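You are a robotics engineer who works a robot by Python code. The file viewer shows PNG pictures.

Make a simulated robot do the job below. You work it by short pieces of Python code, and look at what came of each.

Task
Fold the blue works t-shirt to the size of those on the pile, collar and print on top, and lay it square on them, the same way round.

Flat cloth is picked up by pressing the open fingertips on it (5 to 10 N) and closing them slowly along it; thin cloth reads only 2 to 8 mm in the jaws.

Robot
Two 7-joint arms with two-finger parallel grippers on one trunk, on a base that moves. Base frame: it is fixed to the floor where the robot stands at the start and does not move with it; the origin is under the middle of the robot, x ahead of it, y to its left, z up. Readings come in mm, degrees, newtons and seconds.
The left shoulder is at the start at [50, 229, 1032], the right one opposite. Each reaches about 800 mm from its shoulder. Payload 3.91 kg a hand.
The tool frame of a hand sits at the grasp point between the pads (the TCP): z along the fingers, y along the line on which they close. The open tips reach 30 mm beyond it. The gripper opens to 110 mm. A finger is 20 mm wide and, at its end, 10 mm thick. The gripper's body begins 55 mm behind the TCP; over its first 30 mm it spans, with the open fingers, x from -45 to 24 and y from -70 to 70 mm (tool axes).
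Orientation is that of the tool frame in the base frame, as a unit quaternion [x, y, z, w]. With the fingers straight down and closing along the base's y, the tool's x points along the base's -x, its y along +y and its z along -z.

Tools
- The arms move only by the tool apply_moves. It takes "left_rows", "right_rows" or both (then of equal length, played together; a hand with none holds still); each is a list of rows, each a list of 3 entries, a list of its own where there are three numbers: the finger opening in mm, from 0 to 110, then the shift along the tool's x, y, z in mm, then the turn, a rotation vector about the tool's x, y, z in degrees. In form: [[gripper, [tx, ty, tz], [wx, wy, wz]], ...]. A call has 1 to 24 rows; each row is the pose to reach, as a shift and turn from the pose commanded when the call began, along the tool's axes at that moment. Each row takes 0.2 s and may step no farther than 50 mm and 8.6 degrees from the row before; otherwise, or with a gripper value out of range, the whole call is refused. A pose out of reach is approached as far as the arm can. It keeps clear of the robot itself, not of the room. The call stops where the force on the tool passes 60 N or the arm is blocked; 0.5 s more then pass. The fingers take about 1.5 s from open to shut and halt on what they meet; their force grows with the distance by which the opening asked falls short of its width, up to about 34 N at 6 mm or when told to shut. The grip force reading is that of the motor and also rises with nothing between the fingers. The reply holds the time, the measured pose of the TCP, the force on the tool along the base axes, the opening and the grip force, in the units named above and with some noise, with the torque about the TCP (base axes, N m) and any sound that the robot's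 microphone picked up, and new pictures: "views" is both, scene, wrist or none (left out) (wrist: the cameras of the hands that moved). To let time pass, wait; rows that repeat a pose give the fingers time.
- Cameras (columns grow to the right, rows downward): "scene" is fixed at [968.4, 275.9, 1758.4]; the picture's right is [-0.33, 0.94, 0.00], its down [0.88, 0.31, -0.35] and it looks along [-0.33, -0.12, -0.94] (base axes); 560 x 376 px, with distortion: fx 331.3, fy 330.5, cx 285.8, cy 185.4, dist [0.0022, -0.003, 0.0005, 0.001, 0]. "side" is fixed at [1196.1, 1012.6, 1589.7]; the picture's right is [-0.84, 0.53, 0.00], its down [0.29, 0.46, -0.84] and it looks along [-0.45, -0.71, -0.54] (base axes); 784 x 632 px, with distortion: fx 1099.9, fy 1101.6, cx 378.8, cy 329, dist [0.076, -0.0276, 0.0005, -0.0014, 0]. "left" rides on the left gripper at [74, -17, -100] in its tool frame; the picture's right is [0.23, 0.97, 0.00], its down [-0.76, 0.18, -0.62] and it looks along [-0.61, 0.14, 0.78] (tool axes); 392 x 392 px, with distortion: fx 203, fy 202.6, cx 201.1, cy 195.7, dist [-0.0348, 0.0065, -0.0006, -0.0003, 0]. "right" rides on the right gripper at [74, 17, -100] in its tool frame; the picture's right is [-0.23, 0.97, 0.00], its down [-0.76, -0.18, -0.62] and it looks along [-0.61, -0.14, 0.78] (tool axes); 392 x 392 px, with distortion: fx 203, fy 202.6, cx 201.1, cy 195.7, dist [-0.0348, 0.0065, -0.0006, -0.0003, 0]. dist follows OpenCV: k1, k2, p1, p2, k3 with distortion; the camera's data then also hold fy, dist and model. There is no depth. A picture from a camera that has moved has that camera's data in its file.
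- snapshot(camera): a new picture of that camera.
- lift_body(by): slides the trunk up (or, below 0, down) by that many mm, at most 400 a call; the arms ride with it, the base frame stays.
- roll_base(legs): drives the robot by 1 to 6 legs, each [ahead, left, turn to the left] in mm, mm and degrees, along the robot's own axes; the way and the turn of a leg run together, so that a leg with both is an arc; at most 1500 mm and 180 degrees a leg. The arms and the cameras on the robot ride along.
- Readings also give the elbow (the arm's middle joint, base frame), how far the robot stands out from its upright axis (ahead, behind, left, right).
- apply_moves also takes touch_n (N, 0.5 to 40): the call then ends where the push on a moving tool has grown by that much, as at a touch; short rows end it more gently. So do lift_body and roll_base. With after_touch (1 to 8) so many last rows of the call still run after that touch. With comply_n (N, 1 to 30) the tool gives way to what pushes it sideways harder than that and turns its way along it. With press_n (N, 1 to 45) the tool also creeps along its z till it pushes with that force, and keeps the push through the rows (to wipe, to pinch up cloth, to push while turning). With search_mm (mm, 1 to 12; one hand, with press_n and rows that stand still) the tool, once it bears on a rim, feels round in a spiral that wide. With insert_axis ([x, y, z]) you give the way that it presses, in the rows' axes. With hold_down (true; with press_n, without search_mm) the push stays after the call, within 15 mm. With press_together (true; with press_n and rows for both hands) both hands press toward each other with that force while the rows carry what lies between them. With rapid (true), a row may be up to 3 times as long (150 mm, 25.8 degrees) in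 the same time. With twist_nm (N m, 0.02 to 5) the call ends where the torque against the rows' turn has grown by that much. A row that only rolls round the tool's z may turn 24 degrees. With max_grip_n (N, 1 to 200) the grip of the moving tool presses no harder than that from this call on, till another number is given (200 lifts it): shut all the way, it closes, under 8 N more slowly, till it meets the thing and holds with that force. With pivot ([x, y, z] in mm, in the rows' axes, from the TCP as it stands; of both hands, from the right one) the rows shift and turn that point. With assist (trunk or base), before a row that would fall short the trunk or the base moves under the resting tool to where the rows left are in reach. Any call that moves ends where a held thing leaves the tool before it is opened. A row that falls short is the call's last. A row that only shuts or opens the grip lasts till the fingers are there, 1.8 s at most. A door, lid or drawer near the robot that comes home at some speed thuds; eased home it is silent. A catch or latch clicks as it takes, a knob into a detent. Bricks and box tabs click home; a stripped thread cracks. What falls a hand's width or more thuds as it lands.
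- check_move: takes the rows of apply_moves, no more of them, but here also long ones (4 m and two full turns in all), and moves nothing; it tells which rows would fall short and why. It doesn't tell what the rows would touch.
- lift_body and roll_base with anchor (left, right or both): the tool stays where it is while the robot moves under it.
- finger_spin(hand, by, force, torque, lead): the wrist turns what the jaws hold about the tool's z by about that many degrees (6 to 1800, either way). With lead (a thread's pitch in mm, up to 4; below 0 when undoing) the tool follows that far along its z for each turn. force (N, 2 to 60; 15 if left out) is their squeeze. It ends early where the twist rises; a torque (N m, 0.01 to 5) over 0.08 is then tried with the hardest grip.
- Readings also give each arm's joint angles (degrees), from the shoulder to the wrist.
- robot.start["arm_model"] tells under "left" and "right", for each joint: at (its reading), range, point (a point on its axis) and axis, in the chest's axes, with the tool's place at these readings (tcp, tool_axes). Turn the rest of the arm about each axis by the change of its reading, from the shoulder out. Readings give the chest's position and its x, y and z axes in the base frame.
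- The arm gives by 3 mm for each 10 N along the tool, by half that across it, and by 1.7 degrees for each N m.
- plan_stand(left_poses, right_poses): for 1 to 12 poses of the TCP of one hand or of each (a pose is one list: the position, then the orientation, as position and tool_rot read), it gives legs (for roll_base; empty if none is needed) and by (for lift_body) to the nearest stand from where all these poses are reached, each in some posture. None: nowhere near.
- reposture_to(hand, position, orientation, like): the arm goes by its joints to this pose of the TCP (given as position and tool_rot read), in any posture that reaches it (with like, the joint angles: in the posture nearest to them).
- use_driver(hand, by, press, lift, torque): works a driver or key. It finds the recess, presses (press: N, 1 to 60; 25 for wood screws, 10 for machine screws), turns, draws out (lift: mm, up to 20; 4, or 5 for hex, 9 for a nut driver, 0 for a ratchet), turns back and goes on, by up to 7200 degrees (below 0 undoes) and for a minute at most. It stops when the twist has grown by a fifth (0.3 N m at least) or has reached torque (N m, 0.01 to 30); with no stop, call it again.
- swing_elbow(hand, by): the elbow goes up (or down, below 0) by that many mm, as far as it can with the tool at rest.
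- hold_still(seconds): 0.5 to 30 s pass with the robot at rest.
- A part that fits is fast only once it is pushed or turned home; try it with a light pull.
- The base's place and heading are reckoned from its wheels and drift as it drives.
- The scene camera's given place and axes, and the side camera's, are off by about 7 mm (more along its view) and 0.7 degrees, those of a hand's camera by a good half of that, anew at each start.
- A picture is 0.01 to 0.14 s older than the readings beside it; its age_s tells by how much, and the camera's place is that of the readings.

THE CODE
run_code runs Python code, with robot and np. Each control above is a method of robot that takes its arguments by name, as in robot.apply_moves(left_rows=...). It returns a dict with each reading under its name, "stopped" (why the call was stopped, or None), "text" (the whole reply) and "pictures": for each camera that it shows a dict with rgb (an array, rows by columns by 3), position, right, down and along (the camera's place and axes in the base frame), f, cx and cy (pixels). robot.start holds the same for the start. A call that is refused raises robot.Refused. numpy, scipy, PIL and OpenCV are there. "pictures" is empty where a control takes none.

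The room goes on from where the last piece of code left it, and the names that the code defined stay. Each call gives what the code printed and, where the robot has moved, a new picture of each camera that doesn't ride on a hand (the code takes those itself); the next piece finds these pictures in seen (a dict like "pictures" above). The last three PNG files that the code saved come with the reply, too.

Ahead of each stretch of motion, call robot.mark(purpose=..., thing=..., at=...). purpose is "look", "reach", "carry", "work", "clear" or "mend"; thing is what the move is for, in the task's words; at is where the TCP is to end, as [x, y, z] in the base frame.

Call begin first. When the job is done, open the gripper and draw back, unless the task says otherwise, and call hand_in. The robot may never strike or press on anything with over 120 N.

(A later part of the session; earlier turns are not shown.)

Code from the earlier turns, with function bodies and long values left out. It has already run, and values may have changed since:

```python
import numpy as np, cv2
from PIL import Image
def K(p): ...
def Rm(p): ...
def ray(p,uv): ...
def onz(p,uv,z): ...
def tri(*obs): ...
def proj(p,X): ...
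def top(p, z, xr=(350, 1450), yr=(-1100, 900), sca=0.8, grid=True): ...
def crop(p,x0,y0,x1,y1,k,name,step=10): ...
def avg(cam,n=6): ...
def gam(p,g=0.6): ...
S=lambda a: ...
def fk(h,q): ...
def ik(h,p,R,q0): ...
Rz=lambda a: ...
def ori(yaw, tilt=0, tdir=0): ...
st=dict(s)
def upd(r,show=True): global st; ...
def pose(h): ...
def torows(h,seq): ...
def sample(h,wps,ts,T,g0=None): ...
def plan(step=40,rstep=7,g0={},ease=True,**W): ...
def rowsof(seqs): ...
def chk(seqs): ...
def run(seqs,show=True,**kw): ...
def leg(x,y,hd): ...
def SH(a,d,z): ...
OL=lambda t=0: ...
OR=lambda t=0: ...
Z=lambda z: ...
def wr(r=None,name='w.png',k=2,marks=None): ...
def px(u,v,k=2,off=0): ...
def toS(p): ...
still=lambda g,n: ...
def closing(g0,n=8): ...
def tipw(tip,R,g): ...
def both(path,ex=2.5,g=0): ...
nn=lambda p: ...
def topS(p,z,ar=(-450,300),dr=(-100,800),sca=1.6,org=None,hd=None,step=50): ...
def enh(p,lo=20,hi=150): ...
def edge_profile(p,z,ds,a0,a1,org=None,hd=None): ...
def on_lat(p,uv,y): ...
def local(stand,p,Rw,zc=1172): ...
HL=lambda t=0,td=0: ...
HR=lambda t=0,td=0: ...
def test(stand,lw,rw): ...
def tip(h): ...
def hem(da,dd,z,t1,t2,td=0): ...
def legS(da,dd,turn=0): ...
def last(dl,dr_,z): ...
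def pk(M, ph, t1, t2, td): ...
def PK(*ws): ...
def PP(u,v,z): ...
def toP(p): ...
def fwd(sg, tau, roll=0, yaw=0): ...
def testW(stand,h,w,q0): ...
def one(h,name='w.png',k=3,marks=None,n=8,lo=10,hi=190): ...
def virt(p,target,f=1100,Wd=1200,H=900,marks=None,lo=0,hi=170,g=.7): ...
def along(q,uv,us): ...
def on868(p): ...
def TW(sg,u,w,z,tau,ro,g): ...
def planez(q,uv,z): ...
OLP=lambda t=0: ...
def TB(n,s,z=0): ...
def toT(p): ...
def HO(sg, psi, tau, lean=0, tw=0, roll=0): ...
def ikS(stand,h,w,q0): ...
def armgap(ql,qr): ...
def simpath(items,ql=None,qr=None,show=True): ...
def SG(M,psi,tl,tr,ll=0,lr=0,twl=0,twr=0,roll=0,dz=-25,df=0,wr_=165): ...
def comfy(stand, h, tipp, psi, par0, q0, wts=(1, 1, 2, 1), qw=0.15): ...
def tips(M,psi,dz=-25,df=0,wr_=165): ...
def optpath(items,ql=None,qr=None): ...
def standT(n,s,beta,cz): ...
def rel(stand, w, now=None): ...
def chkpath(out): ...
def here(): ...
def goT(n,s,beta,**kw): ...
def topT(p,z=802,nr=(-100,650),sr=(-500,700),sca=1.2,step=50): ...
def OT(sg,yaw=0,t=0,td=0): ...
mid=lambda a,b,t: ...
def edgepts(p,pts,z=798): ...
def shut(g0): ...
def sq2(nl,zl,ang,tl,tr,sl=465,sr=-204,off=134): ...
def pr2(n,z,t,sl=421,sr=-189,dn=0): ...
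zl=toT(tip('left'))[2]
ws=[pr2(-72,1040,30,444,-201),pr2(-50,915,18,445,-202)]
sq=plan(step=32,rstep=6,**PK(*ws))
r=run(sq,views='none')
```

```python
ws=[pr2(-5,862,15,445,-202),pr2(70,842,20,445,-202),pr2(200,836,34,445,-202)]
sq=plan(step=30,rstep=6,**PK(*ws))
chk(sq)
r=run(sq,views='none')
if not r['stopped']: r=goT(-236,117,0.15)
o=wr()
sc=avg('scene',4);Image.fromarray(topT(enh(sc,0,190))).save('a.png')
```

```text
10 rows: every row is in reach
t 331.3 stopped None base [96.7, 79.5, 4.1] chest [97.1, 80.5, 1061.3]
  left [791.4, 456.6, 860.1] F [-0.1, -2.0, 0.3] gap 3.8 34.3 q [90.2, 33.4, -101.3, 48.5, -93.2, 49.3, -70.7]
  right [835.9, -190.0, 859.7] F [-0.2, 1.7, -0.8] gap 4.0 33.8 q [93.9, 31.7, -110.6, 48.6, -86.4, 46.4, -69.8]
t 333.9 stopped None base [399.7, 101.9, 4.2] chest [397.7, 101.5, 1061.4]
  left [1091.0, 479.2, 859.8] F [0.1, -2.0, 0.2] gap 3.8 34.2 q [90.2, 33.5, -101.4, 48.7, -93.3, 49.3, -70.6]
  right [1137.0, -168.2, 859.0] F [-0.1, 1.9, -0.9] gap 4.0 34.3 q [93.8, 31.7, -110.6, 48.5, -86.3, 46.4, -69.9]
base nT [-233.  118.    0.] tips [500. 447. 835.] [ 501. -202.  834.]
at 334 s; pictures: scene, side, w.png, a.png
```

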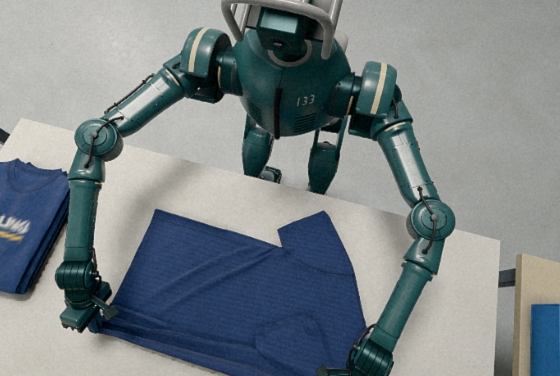

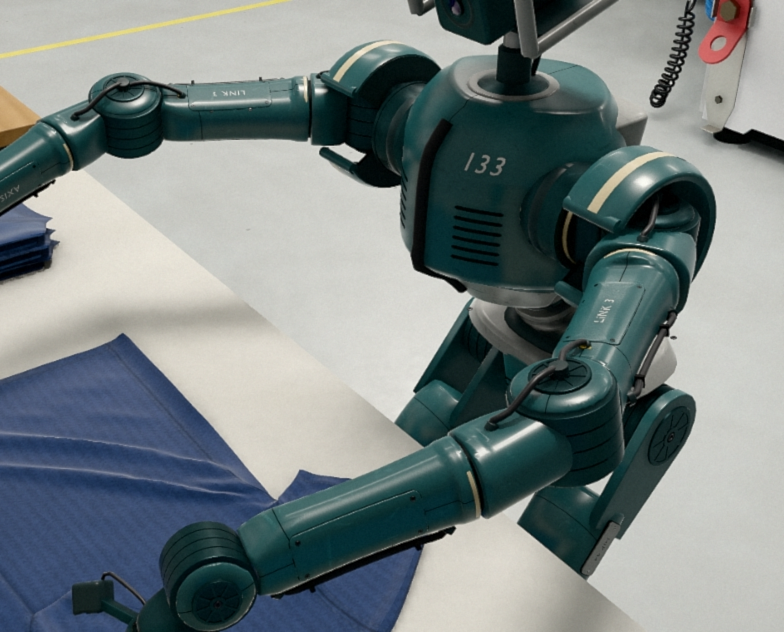

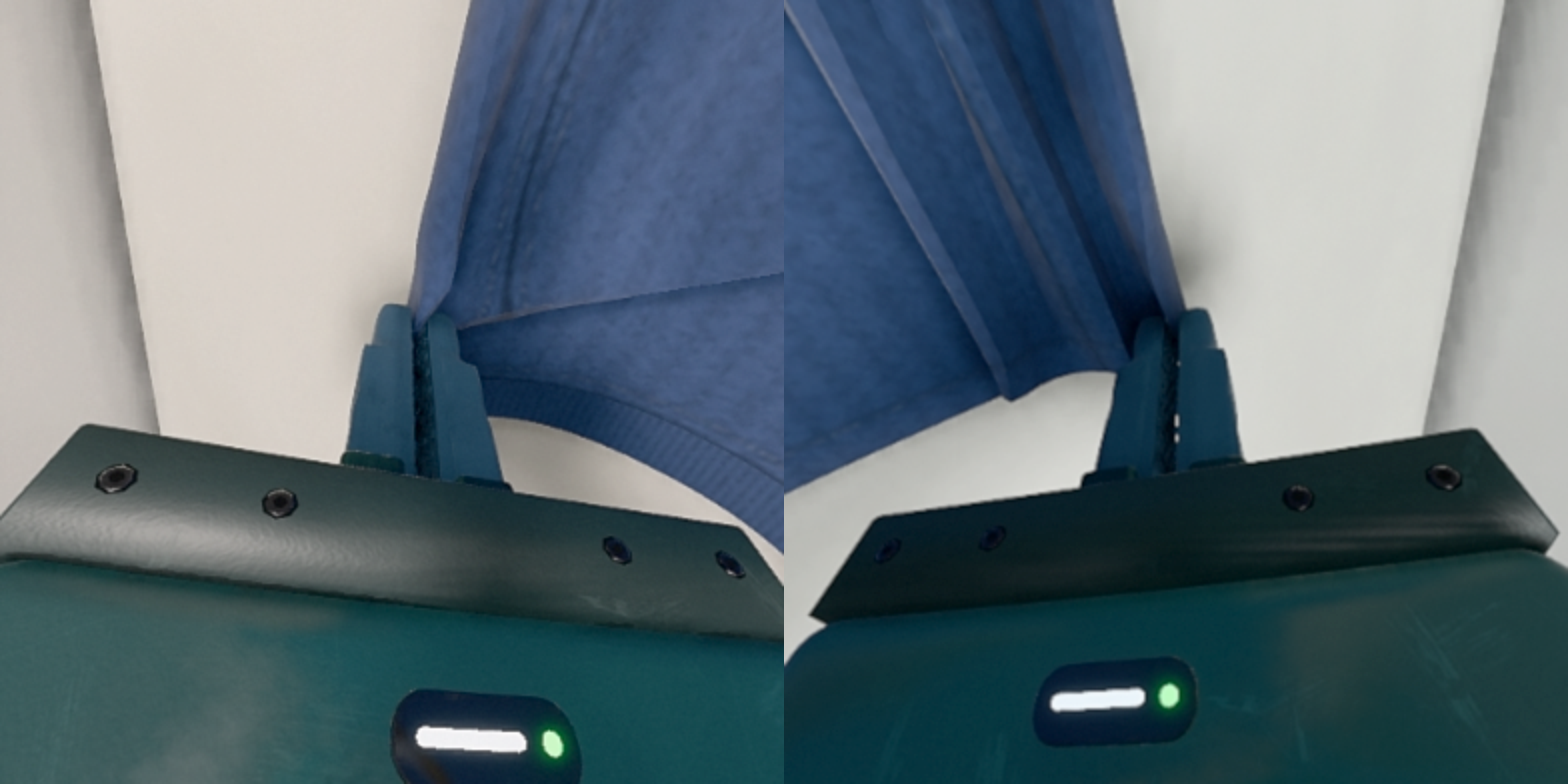

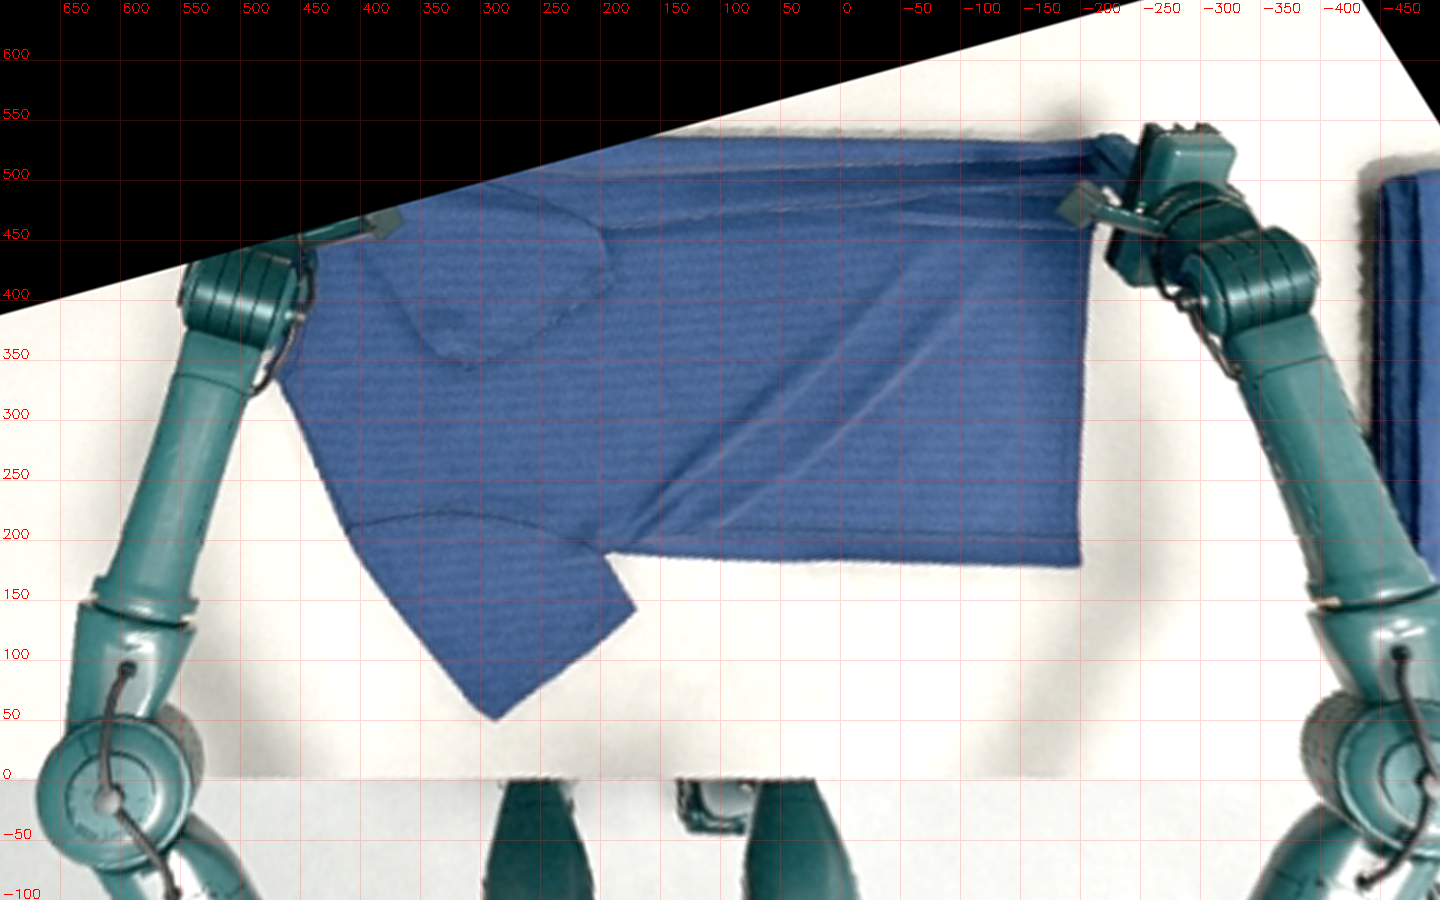

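```python
def pr3(n,z,t,g,sl=445,sr=-199): return tipw(TB(n,sl,z),OT(1,0,t),g),tipw(TB(n+1,sr,z),OT(-1,0,t),g)
sq=plan(step=12,**PK(pr3(520,813,38,0)))
chk(sq)
sqb={h:[w[i] for w in[pr3(520,813,38,0),pr3(526,818,39,20),pr3(548,820,42,24),pr3(552,845,43,26)]] for i,h in enumerate(('left','right'))}
chk(sqb)
```

```text
4 rows: every row is in reach
4 rows: every row is in reach
at 334 s; pictures: scene, side
```

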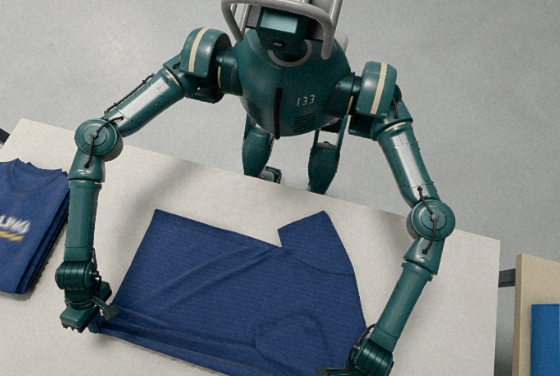

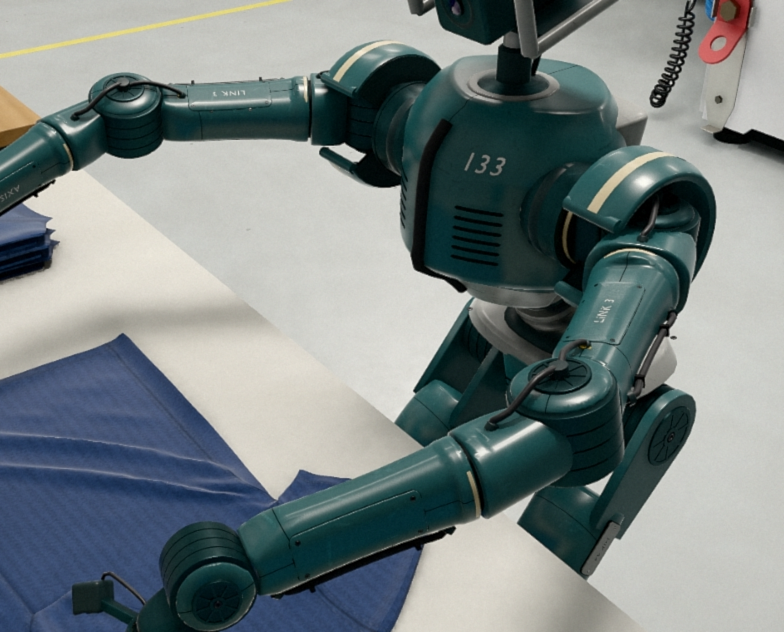

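```python
sq=plan(step=12,**PK(pr3(514,813,37,0)))
r=run(sq,views='none')
robot.mark(purpose='clear',thing='first side fold of the blue works t-shirt',at=[float(v) for v in TB(480,445,900)])
sqb={h:[w[i] for w in[pr3(517,815,38,14),pr3(522,818,38,22),pr3(532,819,40,24),pr3(544,820,41,24),pr3(550,828,42,24),pr3(545,850,42,26),pr3(520,875,38,28)]] for i,h in enumerate(('left','right'))}
r=run(sqb,views='none')
o=wr()
sc=avg('scene',4);Image.fromarray(topT(enh(sc,0,190))).save('a.png')
```

```text
t 335.1 stopped None base [396.4, 103.9, 4.0] chest [398.0, 101.6, 1061.4]
  left [1104.6, 477.6, 837.8] F [-0.5, -1.3, 0.7] gap 3.8 34.4 q [87.0, 31.3, -101.1, 44.9, -94.4, 43.5, -71.0]
  right [1149.0, -163.9, 837.5] F [0.1, 1.1, 0.6] gap 4.0 33.5 q [90.6, 30.1, -110.8, 46.0, -88.4, 40.2, -68.7]
t 337.6 stopped None base [396.4, 103.9, 4.0] chest [398.2, 101.6, 1061.4]
  left [1109.6, 478.9, 897.7] F [0.1, 0.0, 0.5] gap 28.4 0.1 q [92.4, 31.9, -99.7, 45.7, -93.5, 48.7, -72.3]
  right [1156.2, -163.9, 898.6] F [0.4, 0.4, -0.5] gap 27.9 0.1 q [95.8, 30.4, -108.6, 45.8, -87.0, 45.7, -71.0]
at 338 s; pictures: scene, side, w.png, a.png
```

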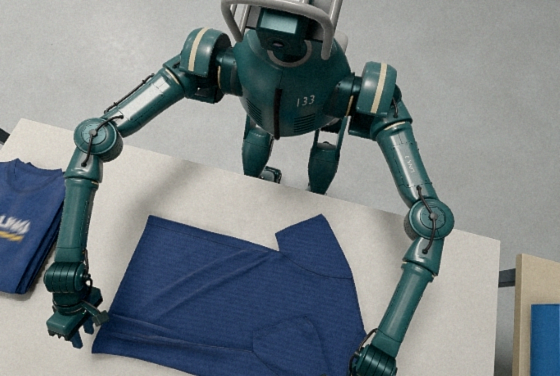

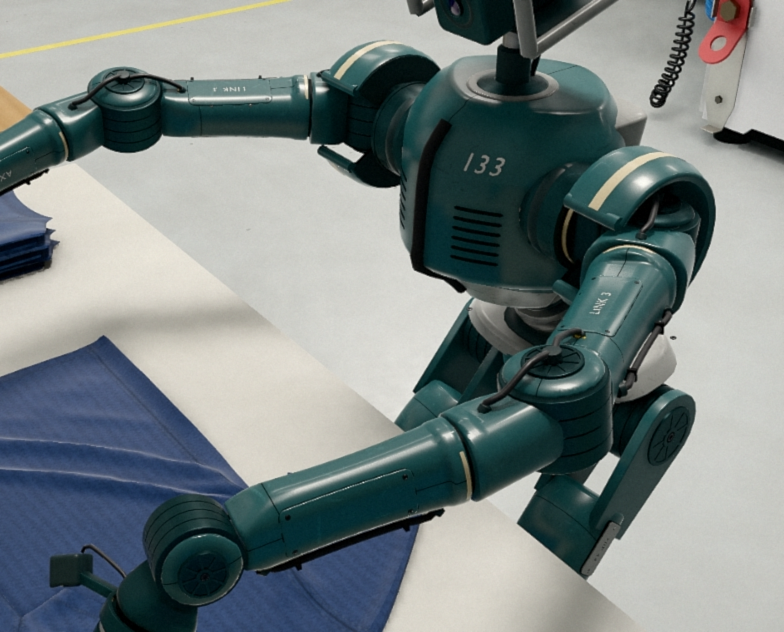

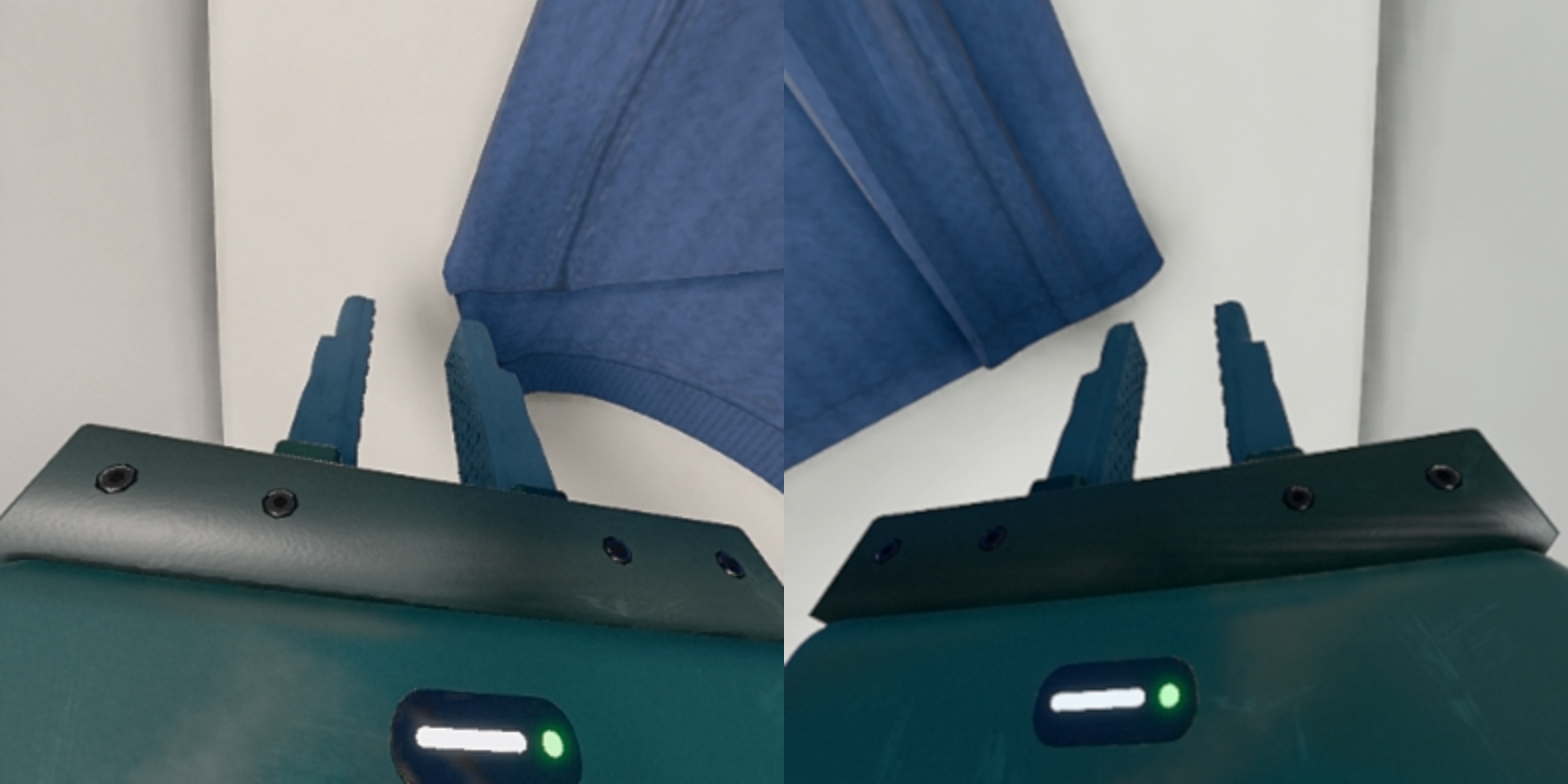

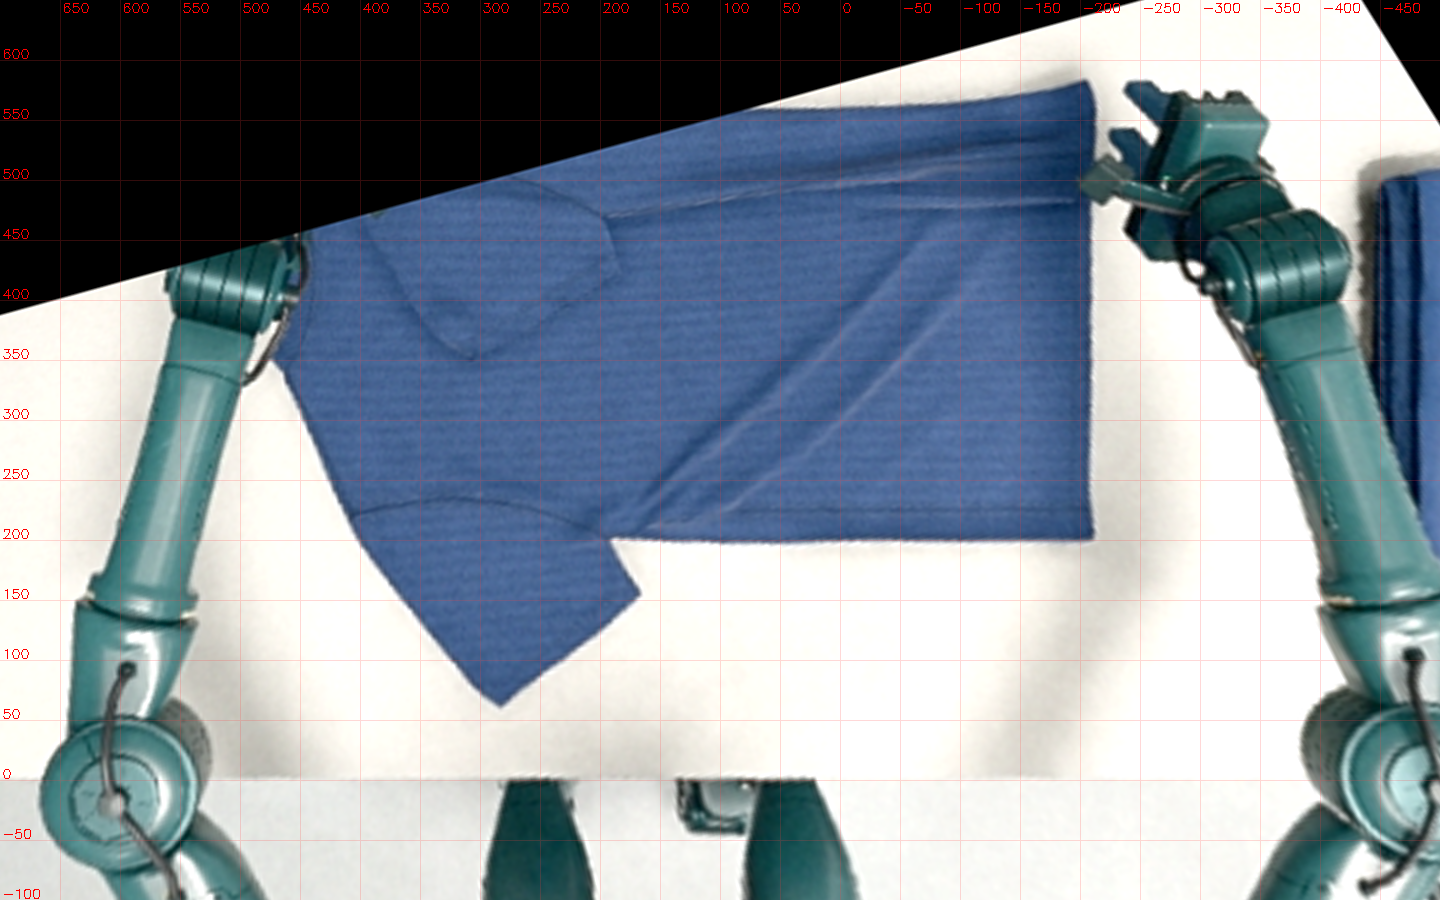

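```python
pl=avg('left',8);pr=avg('right',8)
a=topT(enh(pl,20,190),804,(250,620),(150,520),2.2,20);b=topT(enh(pr,20,190),804,(250,620),(-250,120),2.2,20)
Image.fromarray(np.hstack([a,b])).save('b.png')
```

```text
at 338 s; pictures: b.png
```

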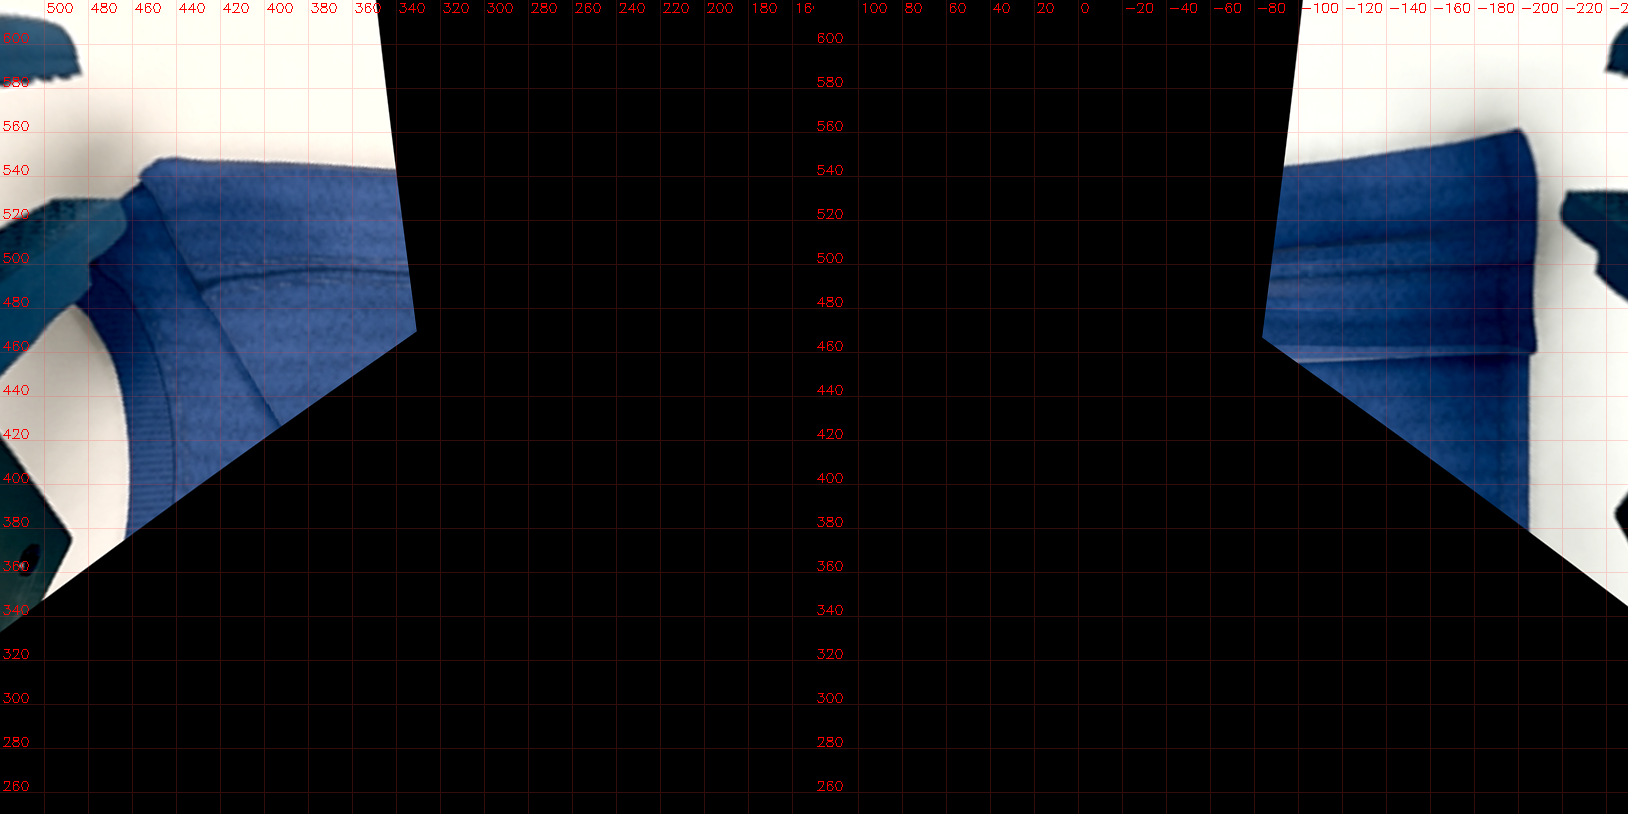

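```python
SG2=standT(-278,45,0,1061)
wl=rel(SG2,tipw(TB(66,289,860),OT(1,0),38));wr2=rel(SG2,tipw(TB(202,-192,860),OT(-1,0),38))
robot.mark(purpose='reach',thing='near sleeve and hem corner of the blue works t-shirt',at=[float(v) for v in TB(66,289,832)])
sq=plan(step=42,rstep=7,g0={'left':28,'right':28},left=[tipw(TB(330,405,900),OT(1,0,16),36),wl],right=[tipw(TB(400,-160,900),OT(-1,0,18),36),wr2])
chk(sq)
r=run(sq,views='none')
r=goT(-278,45,0)
pl=avg('left',8);pr=avg('right',8);sc=avg('scene',6)
a=topT(enh(pl,20,190),802,(-30,290),(150,360),3,20);b=topT(enh(pr,20,190),802,(60,380),(-250,-40),3,20)
Image.fromarray(np.hstack([a,b])).save('b.png')
Image.fromarray(topT(enh(sc,0,190))).save('a.png')
```

```text
11 rows: every row is in reach
t 340.7 stopped None base [396.4, 103.9, 4.0] chest [398.2, 101.6, 1061.0]
  left [722.1, 372.4, 889.8] F [0.2, -0.2, 0.6] gap 37.4 0.1 q [108.8, 66.2, -106.9, 130.3, -84.0, 85.3, -27.3]
  right [892.4, -98.8, 891.3] F [0.2, 0.1, -0.7] gap 36.9 0.0 q [110.3, 46.5, -114.0, 98.2, -77.2, 79.3, -42.3]
t 342.3 stopped None base [362.3, 20.9, 3.8] chest [361.2, 22.4, 1060.9]
  left [685.6, 292.4, 890.2] F [0.1, -0.3, 0.3] gap 37.4 0.1 q [108.8, 66.1, -106.9, 130.3, -84.0, 85.3, -27.3]
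  right [854.1, -179.5, 891.4] F [0.4, 0.0, -0.4] gap 36.9 0.2 q [110.4, 46.6, -114.0, 98.4, -77.2, 79.3, -42.3]
base nT [-276.   40.    0.] tips [ 66. 289. 860.] [ 201. -194.  861.]
at 342 s; pictures: scene, side, b.png, a.png
```

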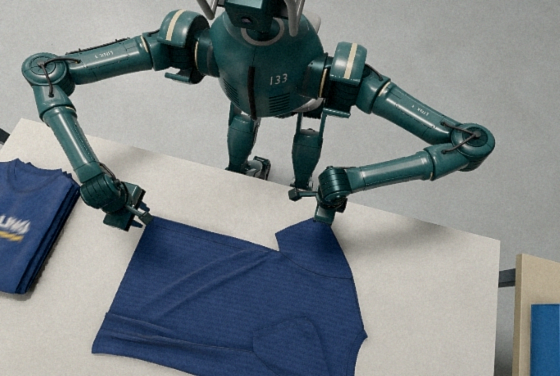

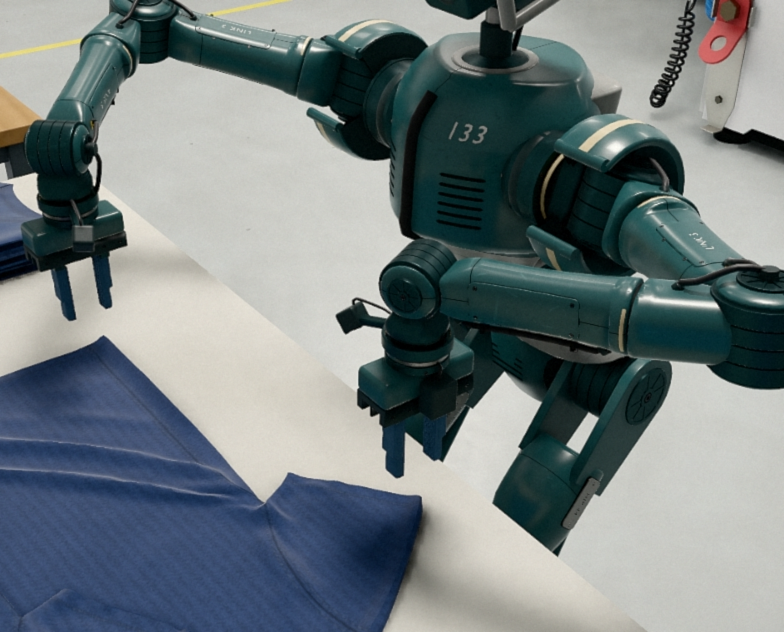

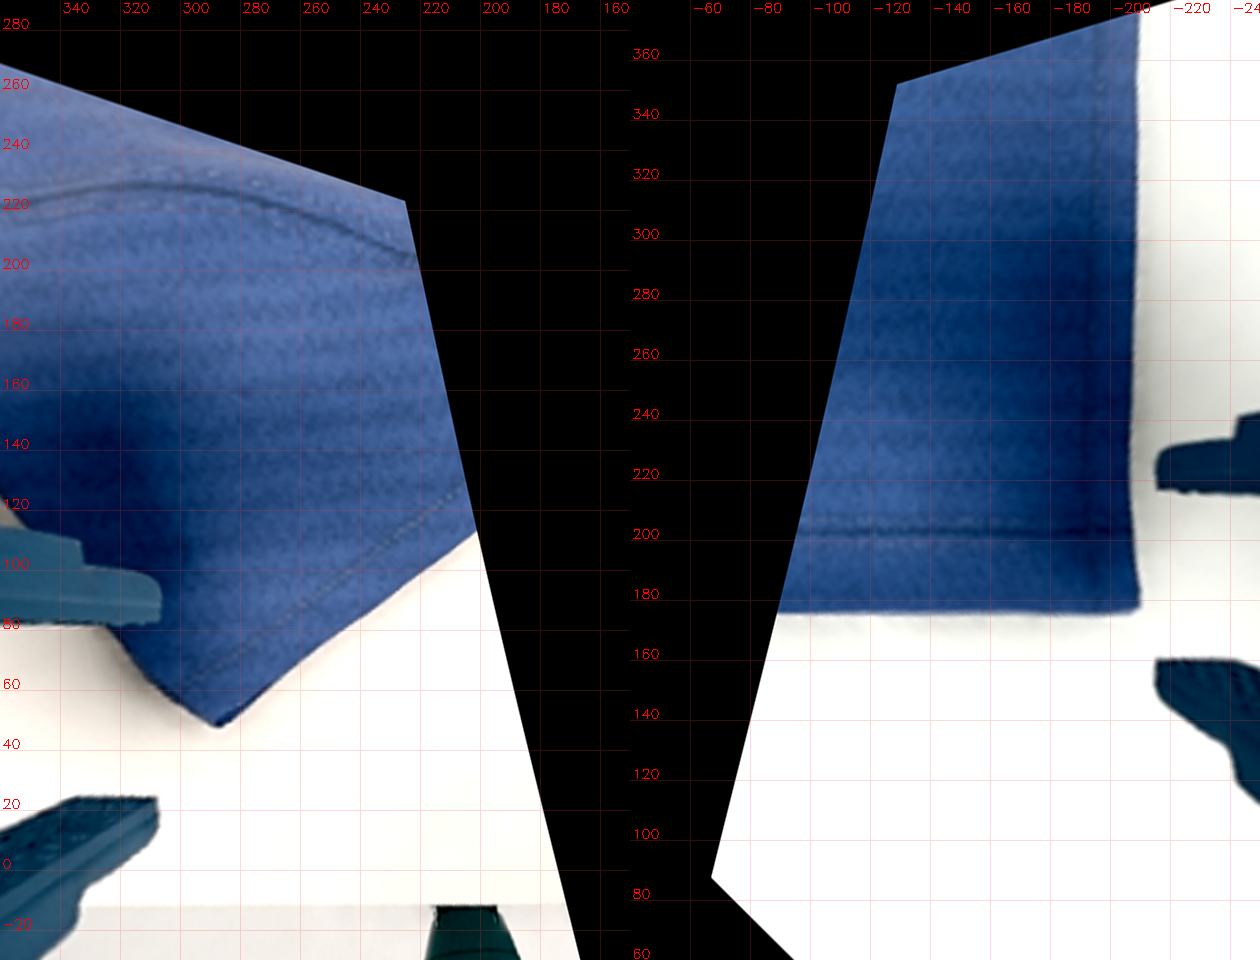

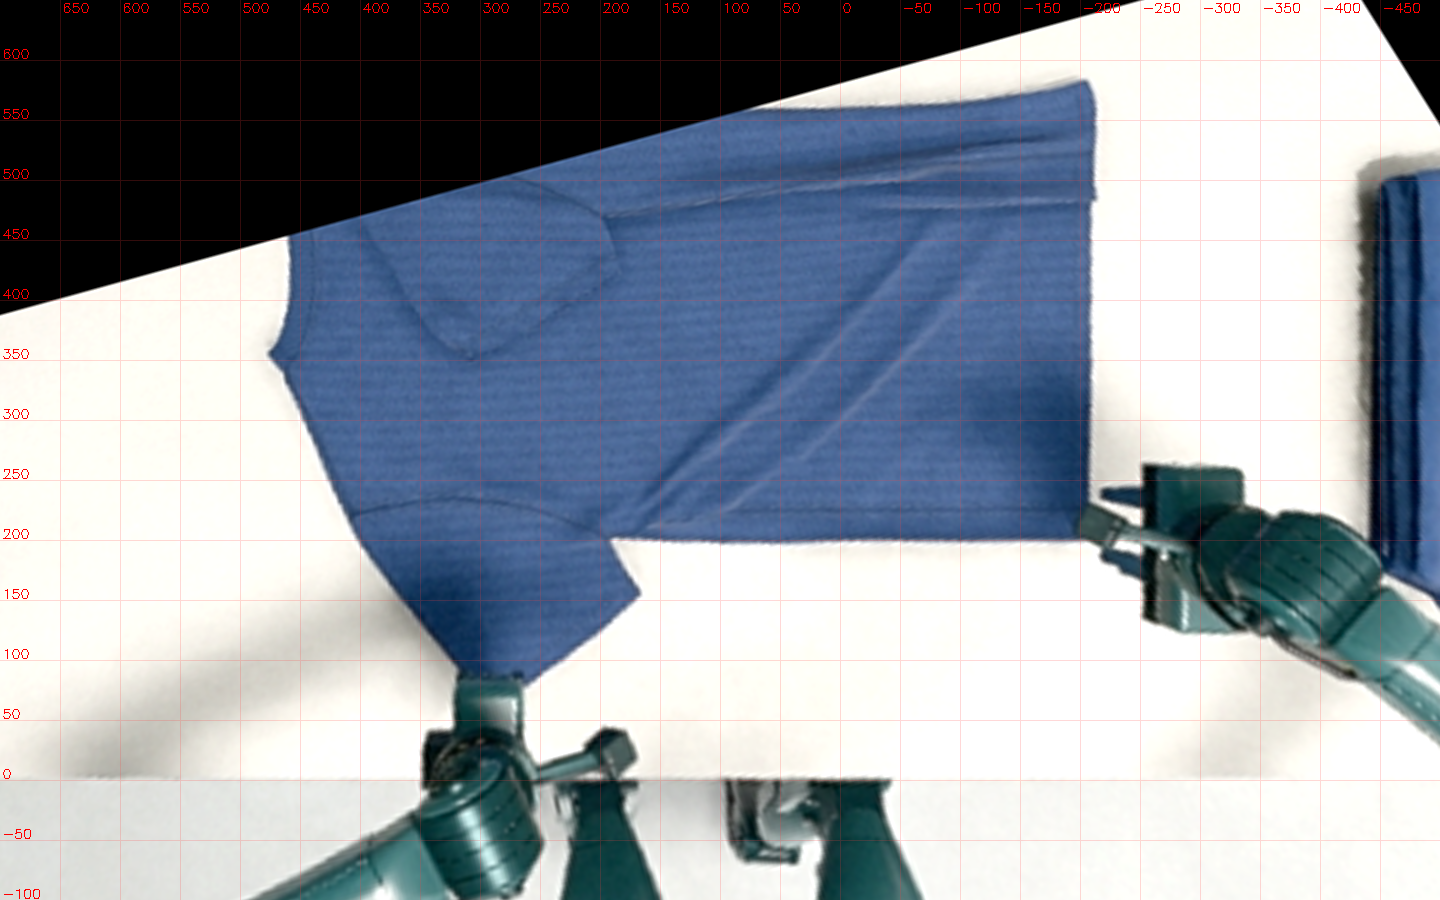

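```python
sq=plan(step=30,g0={'left':38,'right':38},left=[tipw(TB(70,288,812),OT(1,0),38)],right=[tipw(TB(195,-195,812),OT(-1,0),36)])
r=run(sq,views='none')
r=upd(robot.apply_moves(left_rows=still(38,6),right_rows=still(36,6),press_n=7,views='none'))
print(toT(tip('left')),toT(tip('right')))
if st['left_ft_force'][2]>4 and st['right_ft_force'][2]>3.5:
    r=upd(robot.apply_moves(left_rows=closing(38,4),right_rows=closing(36,4),press_n=7,views='none'))
print(toT(tip('left')),toT(tip('right')))
o=wr()
sc=avg('scene',4);Image.fromarray(topT(enh(sc,0,190))).save('a.png')
```

```text
t 343.8 stopped None base [362.1, 20.6, 3.8] chest [361.1, 22.2, 1060.9]
  left [690.7, 292.6, 841.8] F [0.1, -0.3, 0.3] gap 37.4 0.0 q [102.1, 64.9, -110.0, 129.0, -91.9, 79.7, -26.7]
  right [848.6, -181.1, 841.8] F [0.3, 0.2, -0.7] gap 36.9 0.0 q [105.2, 46.8, -115.9, 99.8, -82.1, 74.1, -40.4]
t 345.2 stopped None base [362.1, 20.6, 3.8] chest [360.0, 22.1, 1061.3]
  left [690.6, 291.9, 831.0] F [-1.2, 0.6, 8.9] gap 37.3 0.1 q [100.5, 64.5, -110.7, 128.7, -93.8, 78.4, -26.3]
  right [848.6, -180.5, 833.0] F [-0.9, -1.1, 6.5] gap 36.7 0.0 q [104.1, 46.6, -116.1, 99.6, -83.2, 72.9, -40.0]
[ 70.8 287.8 801. ] [ 195.9 -194.5  803. ]
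t 347.6 stopped None base [362.1, 20.6, 3.8] chest [360.4, 22.1, 1061.2]
  left [691.6, 292.1, 831.4] F [1.8, -0.8, 7.1] gap 3.2 20.7 q [100.4, 64.5, -110.5, 128.5, -93.5, 78.5, -26.6]
  right [849.3, -180.6, 833.0] F [1.0, -0.2, 7.0] gap 3.4 27.5 q [104.0, 46.7, -116.0, 99.7, -83.2, 72.8, -40.0]
[ 71.6 287.9 801.4] [ 196.7 -194.5  803. ]
at 348 s; pictures: scene, side, w.png, a.png
```

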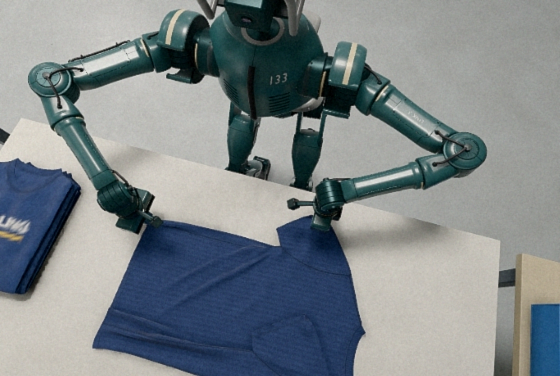

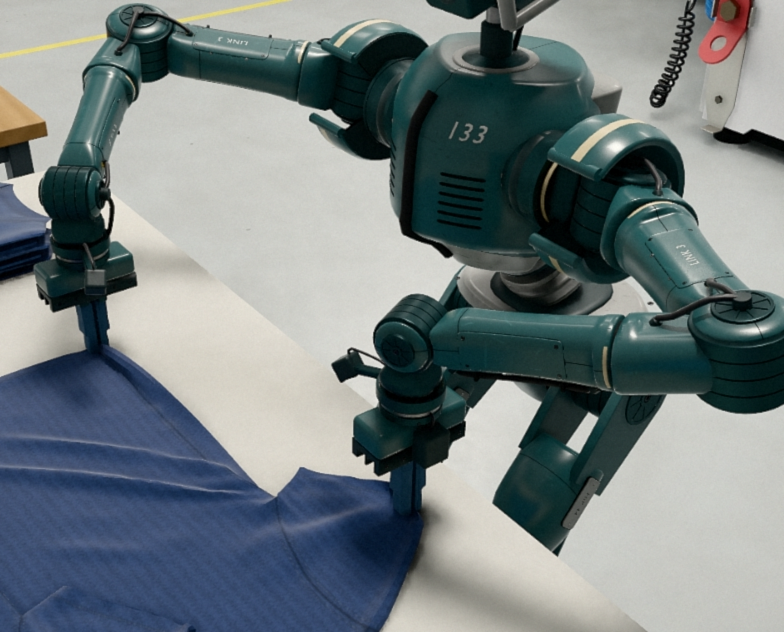

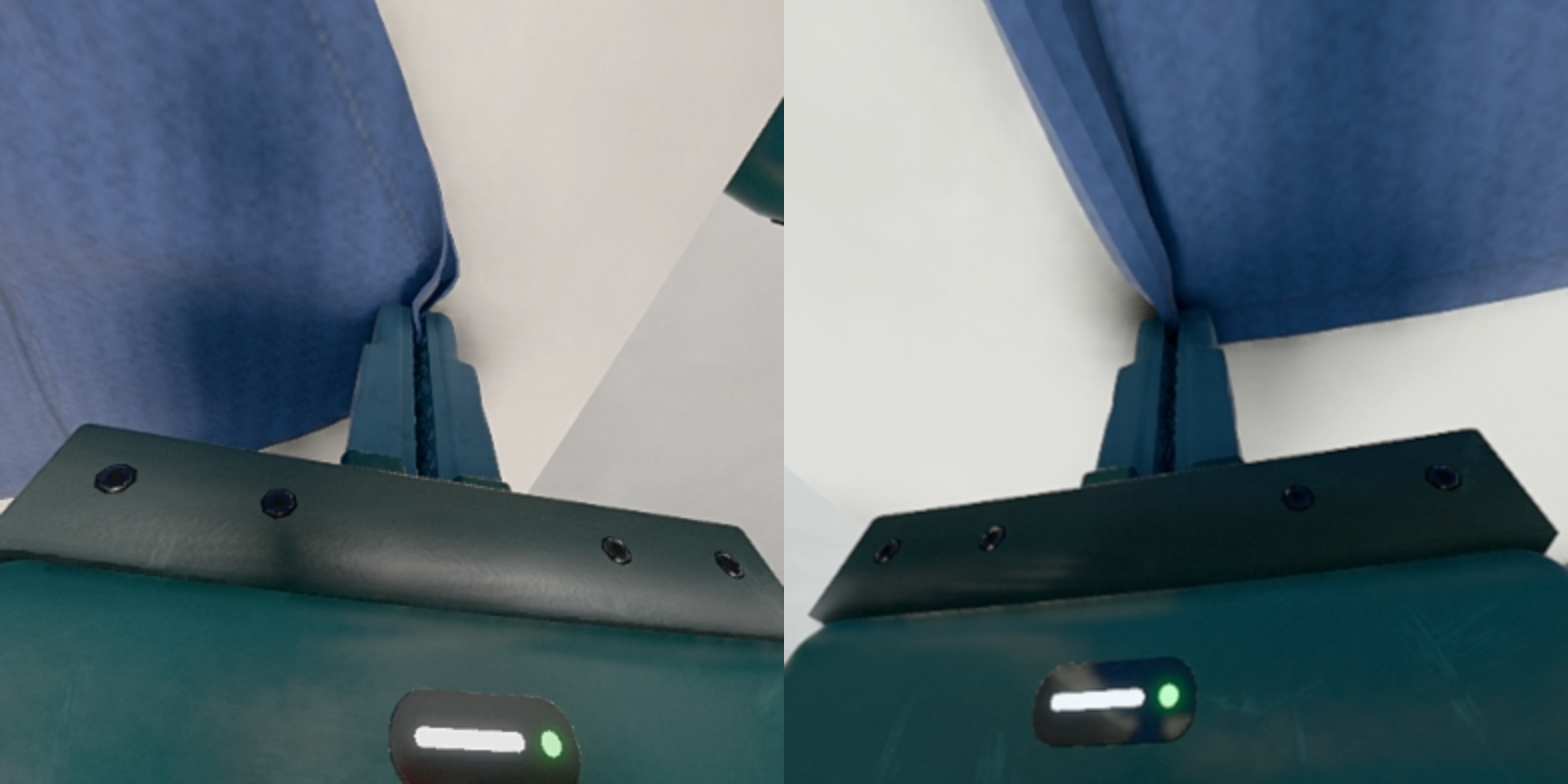

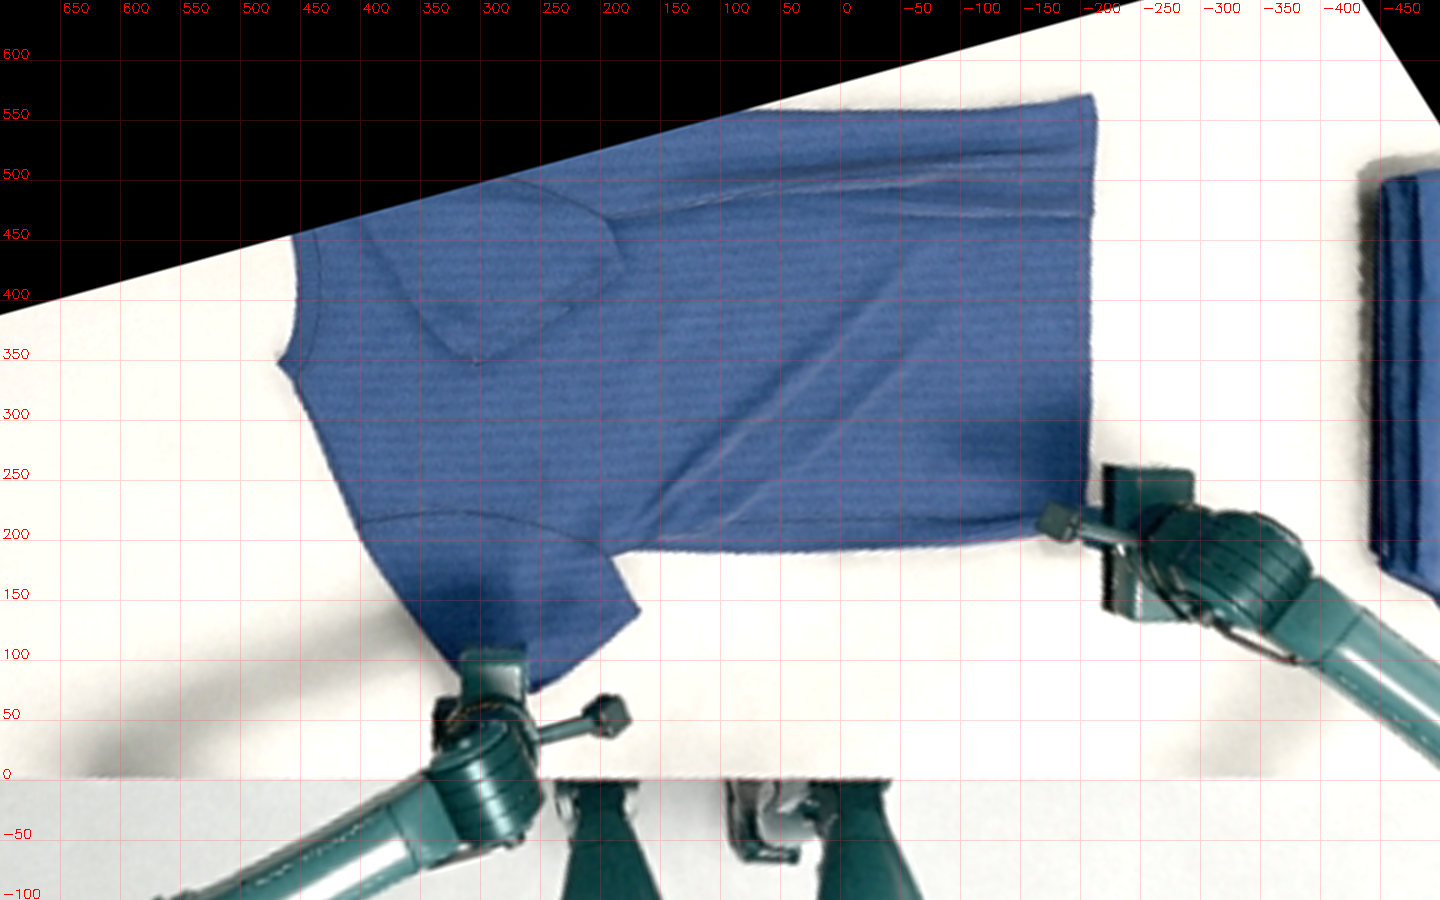

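```python
robot.mark(purpose='work',thing='second side fold of the blue works t-shirt',at=[float(v) for v in TB(300,290,850)])
sq=plan(step=12,left=[tipw(TB(62,292,816),OT(1,0),0)],right=[tipw(TB(187,-198,816),OT(-1,0),0)])
r=run(sq,views='none')
r=goT(-276-135,40,-0.14)
o=wr()
sc=avg('scene',6);Image.fromarray(topT(enh(sc,0,190))).save('a.png')
```

```text
t 348.5 stopped None base [362.1, 20.6, 3.8] chest [361.1, 22.2, 1061.0]
  left [681.4, 295.7, 843.5] F [0.5, -0.4, 0.4] gap 3.1 20.8 q [102.0, 66.7, -109.5, 130.6, -91.7, 80.6, -26.8]
  right [839.0, -184.9, 842.2] F [0.6, 0.4, -0.7] gap 3.2 27.3 q [105.5, 48.4, -115.7, 102.0, -82.5, 74.7, -40.0]
t 350.2 stopped None base [224.6, 10.6, 4.1] chest [226.1, 12.1, 1060.9]
  left [546.1, 285.8, 843.5] F [0.3, -0.4, 0.3] gap 3.1 20.5 q [102.0, 66.7, -109.5, 130.6, -91.7, 80.6, -26.8]
  right [705.3, -194.4, 842.2] F [0.2, 0.3, -0.5] gap 3.2 27.1 q [105.3, 48.1, -115.7, 101.5, -82.2, 74.9, -40.3]
base nT [-414.   39.    0.] tips [-74. 292. 814.] [  51. -199.  812.]
at 350 s; pictures: scene, side, w.png, a.png
```

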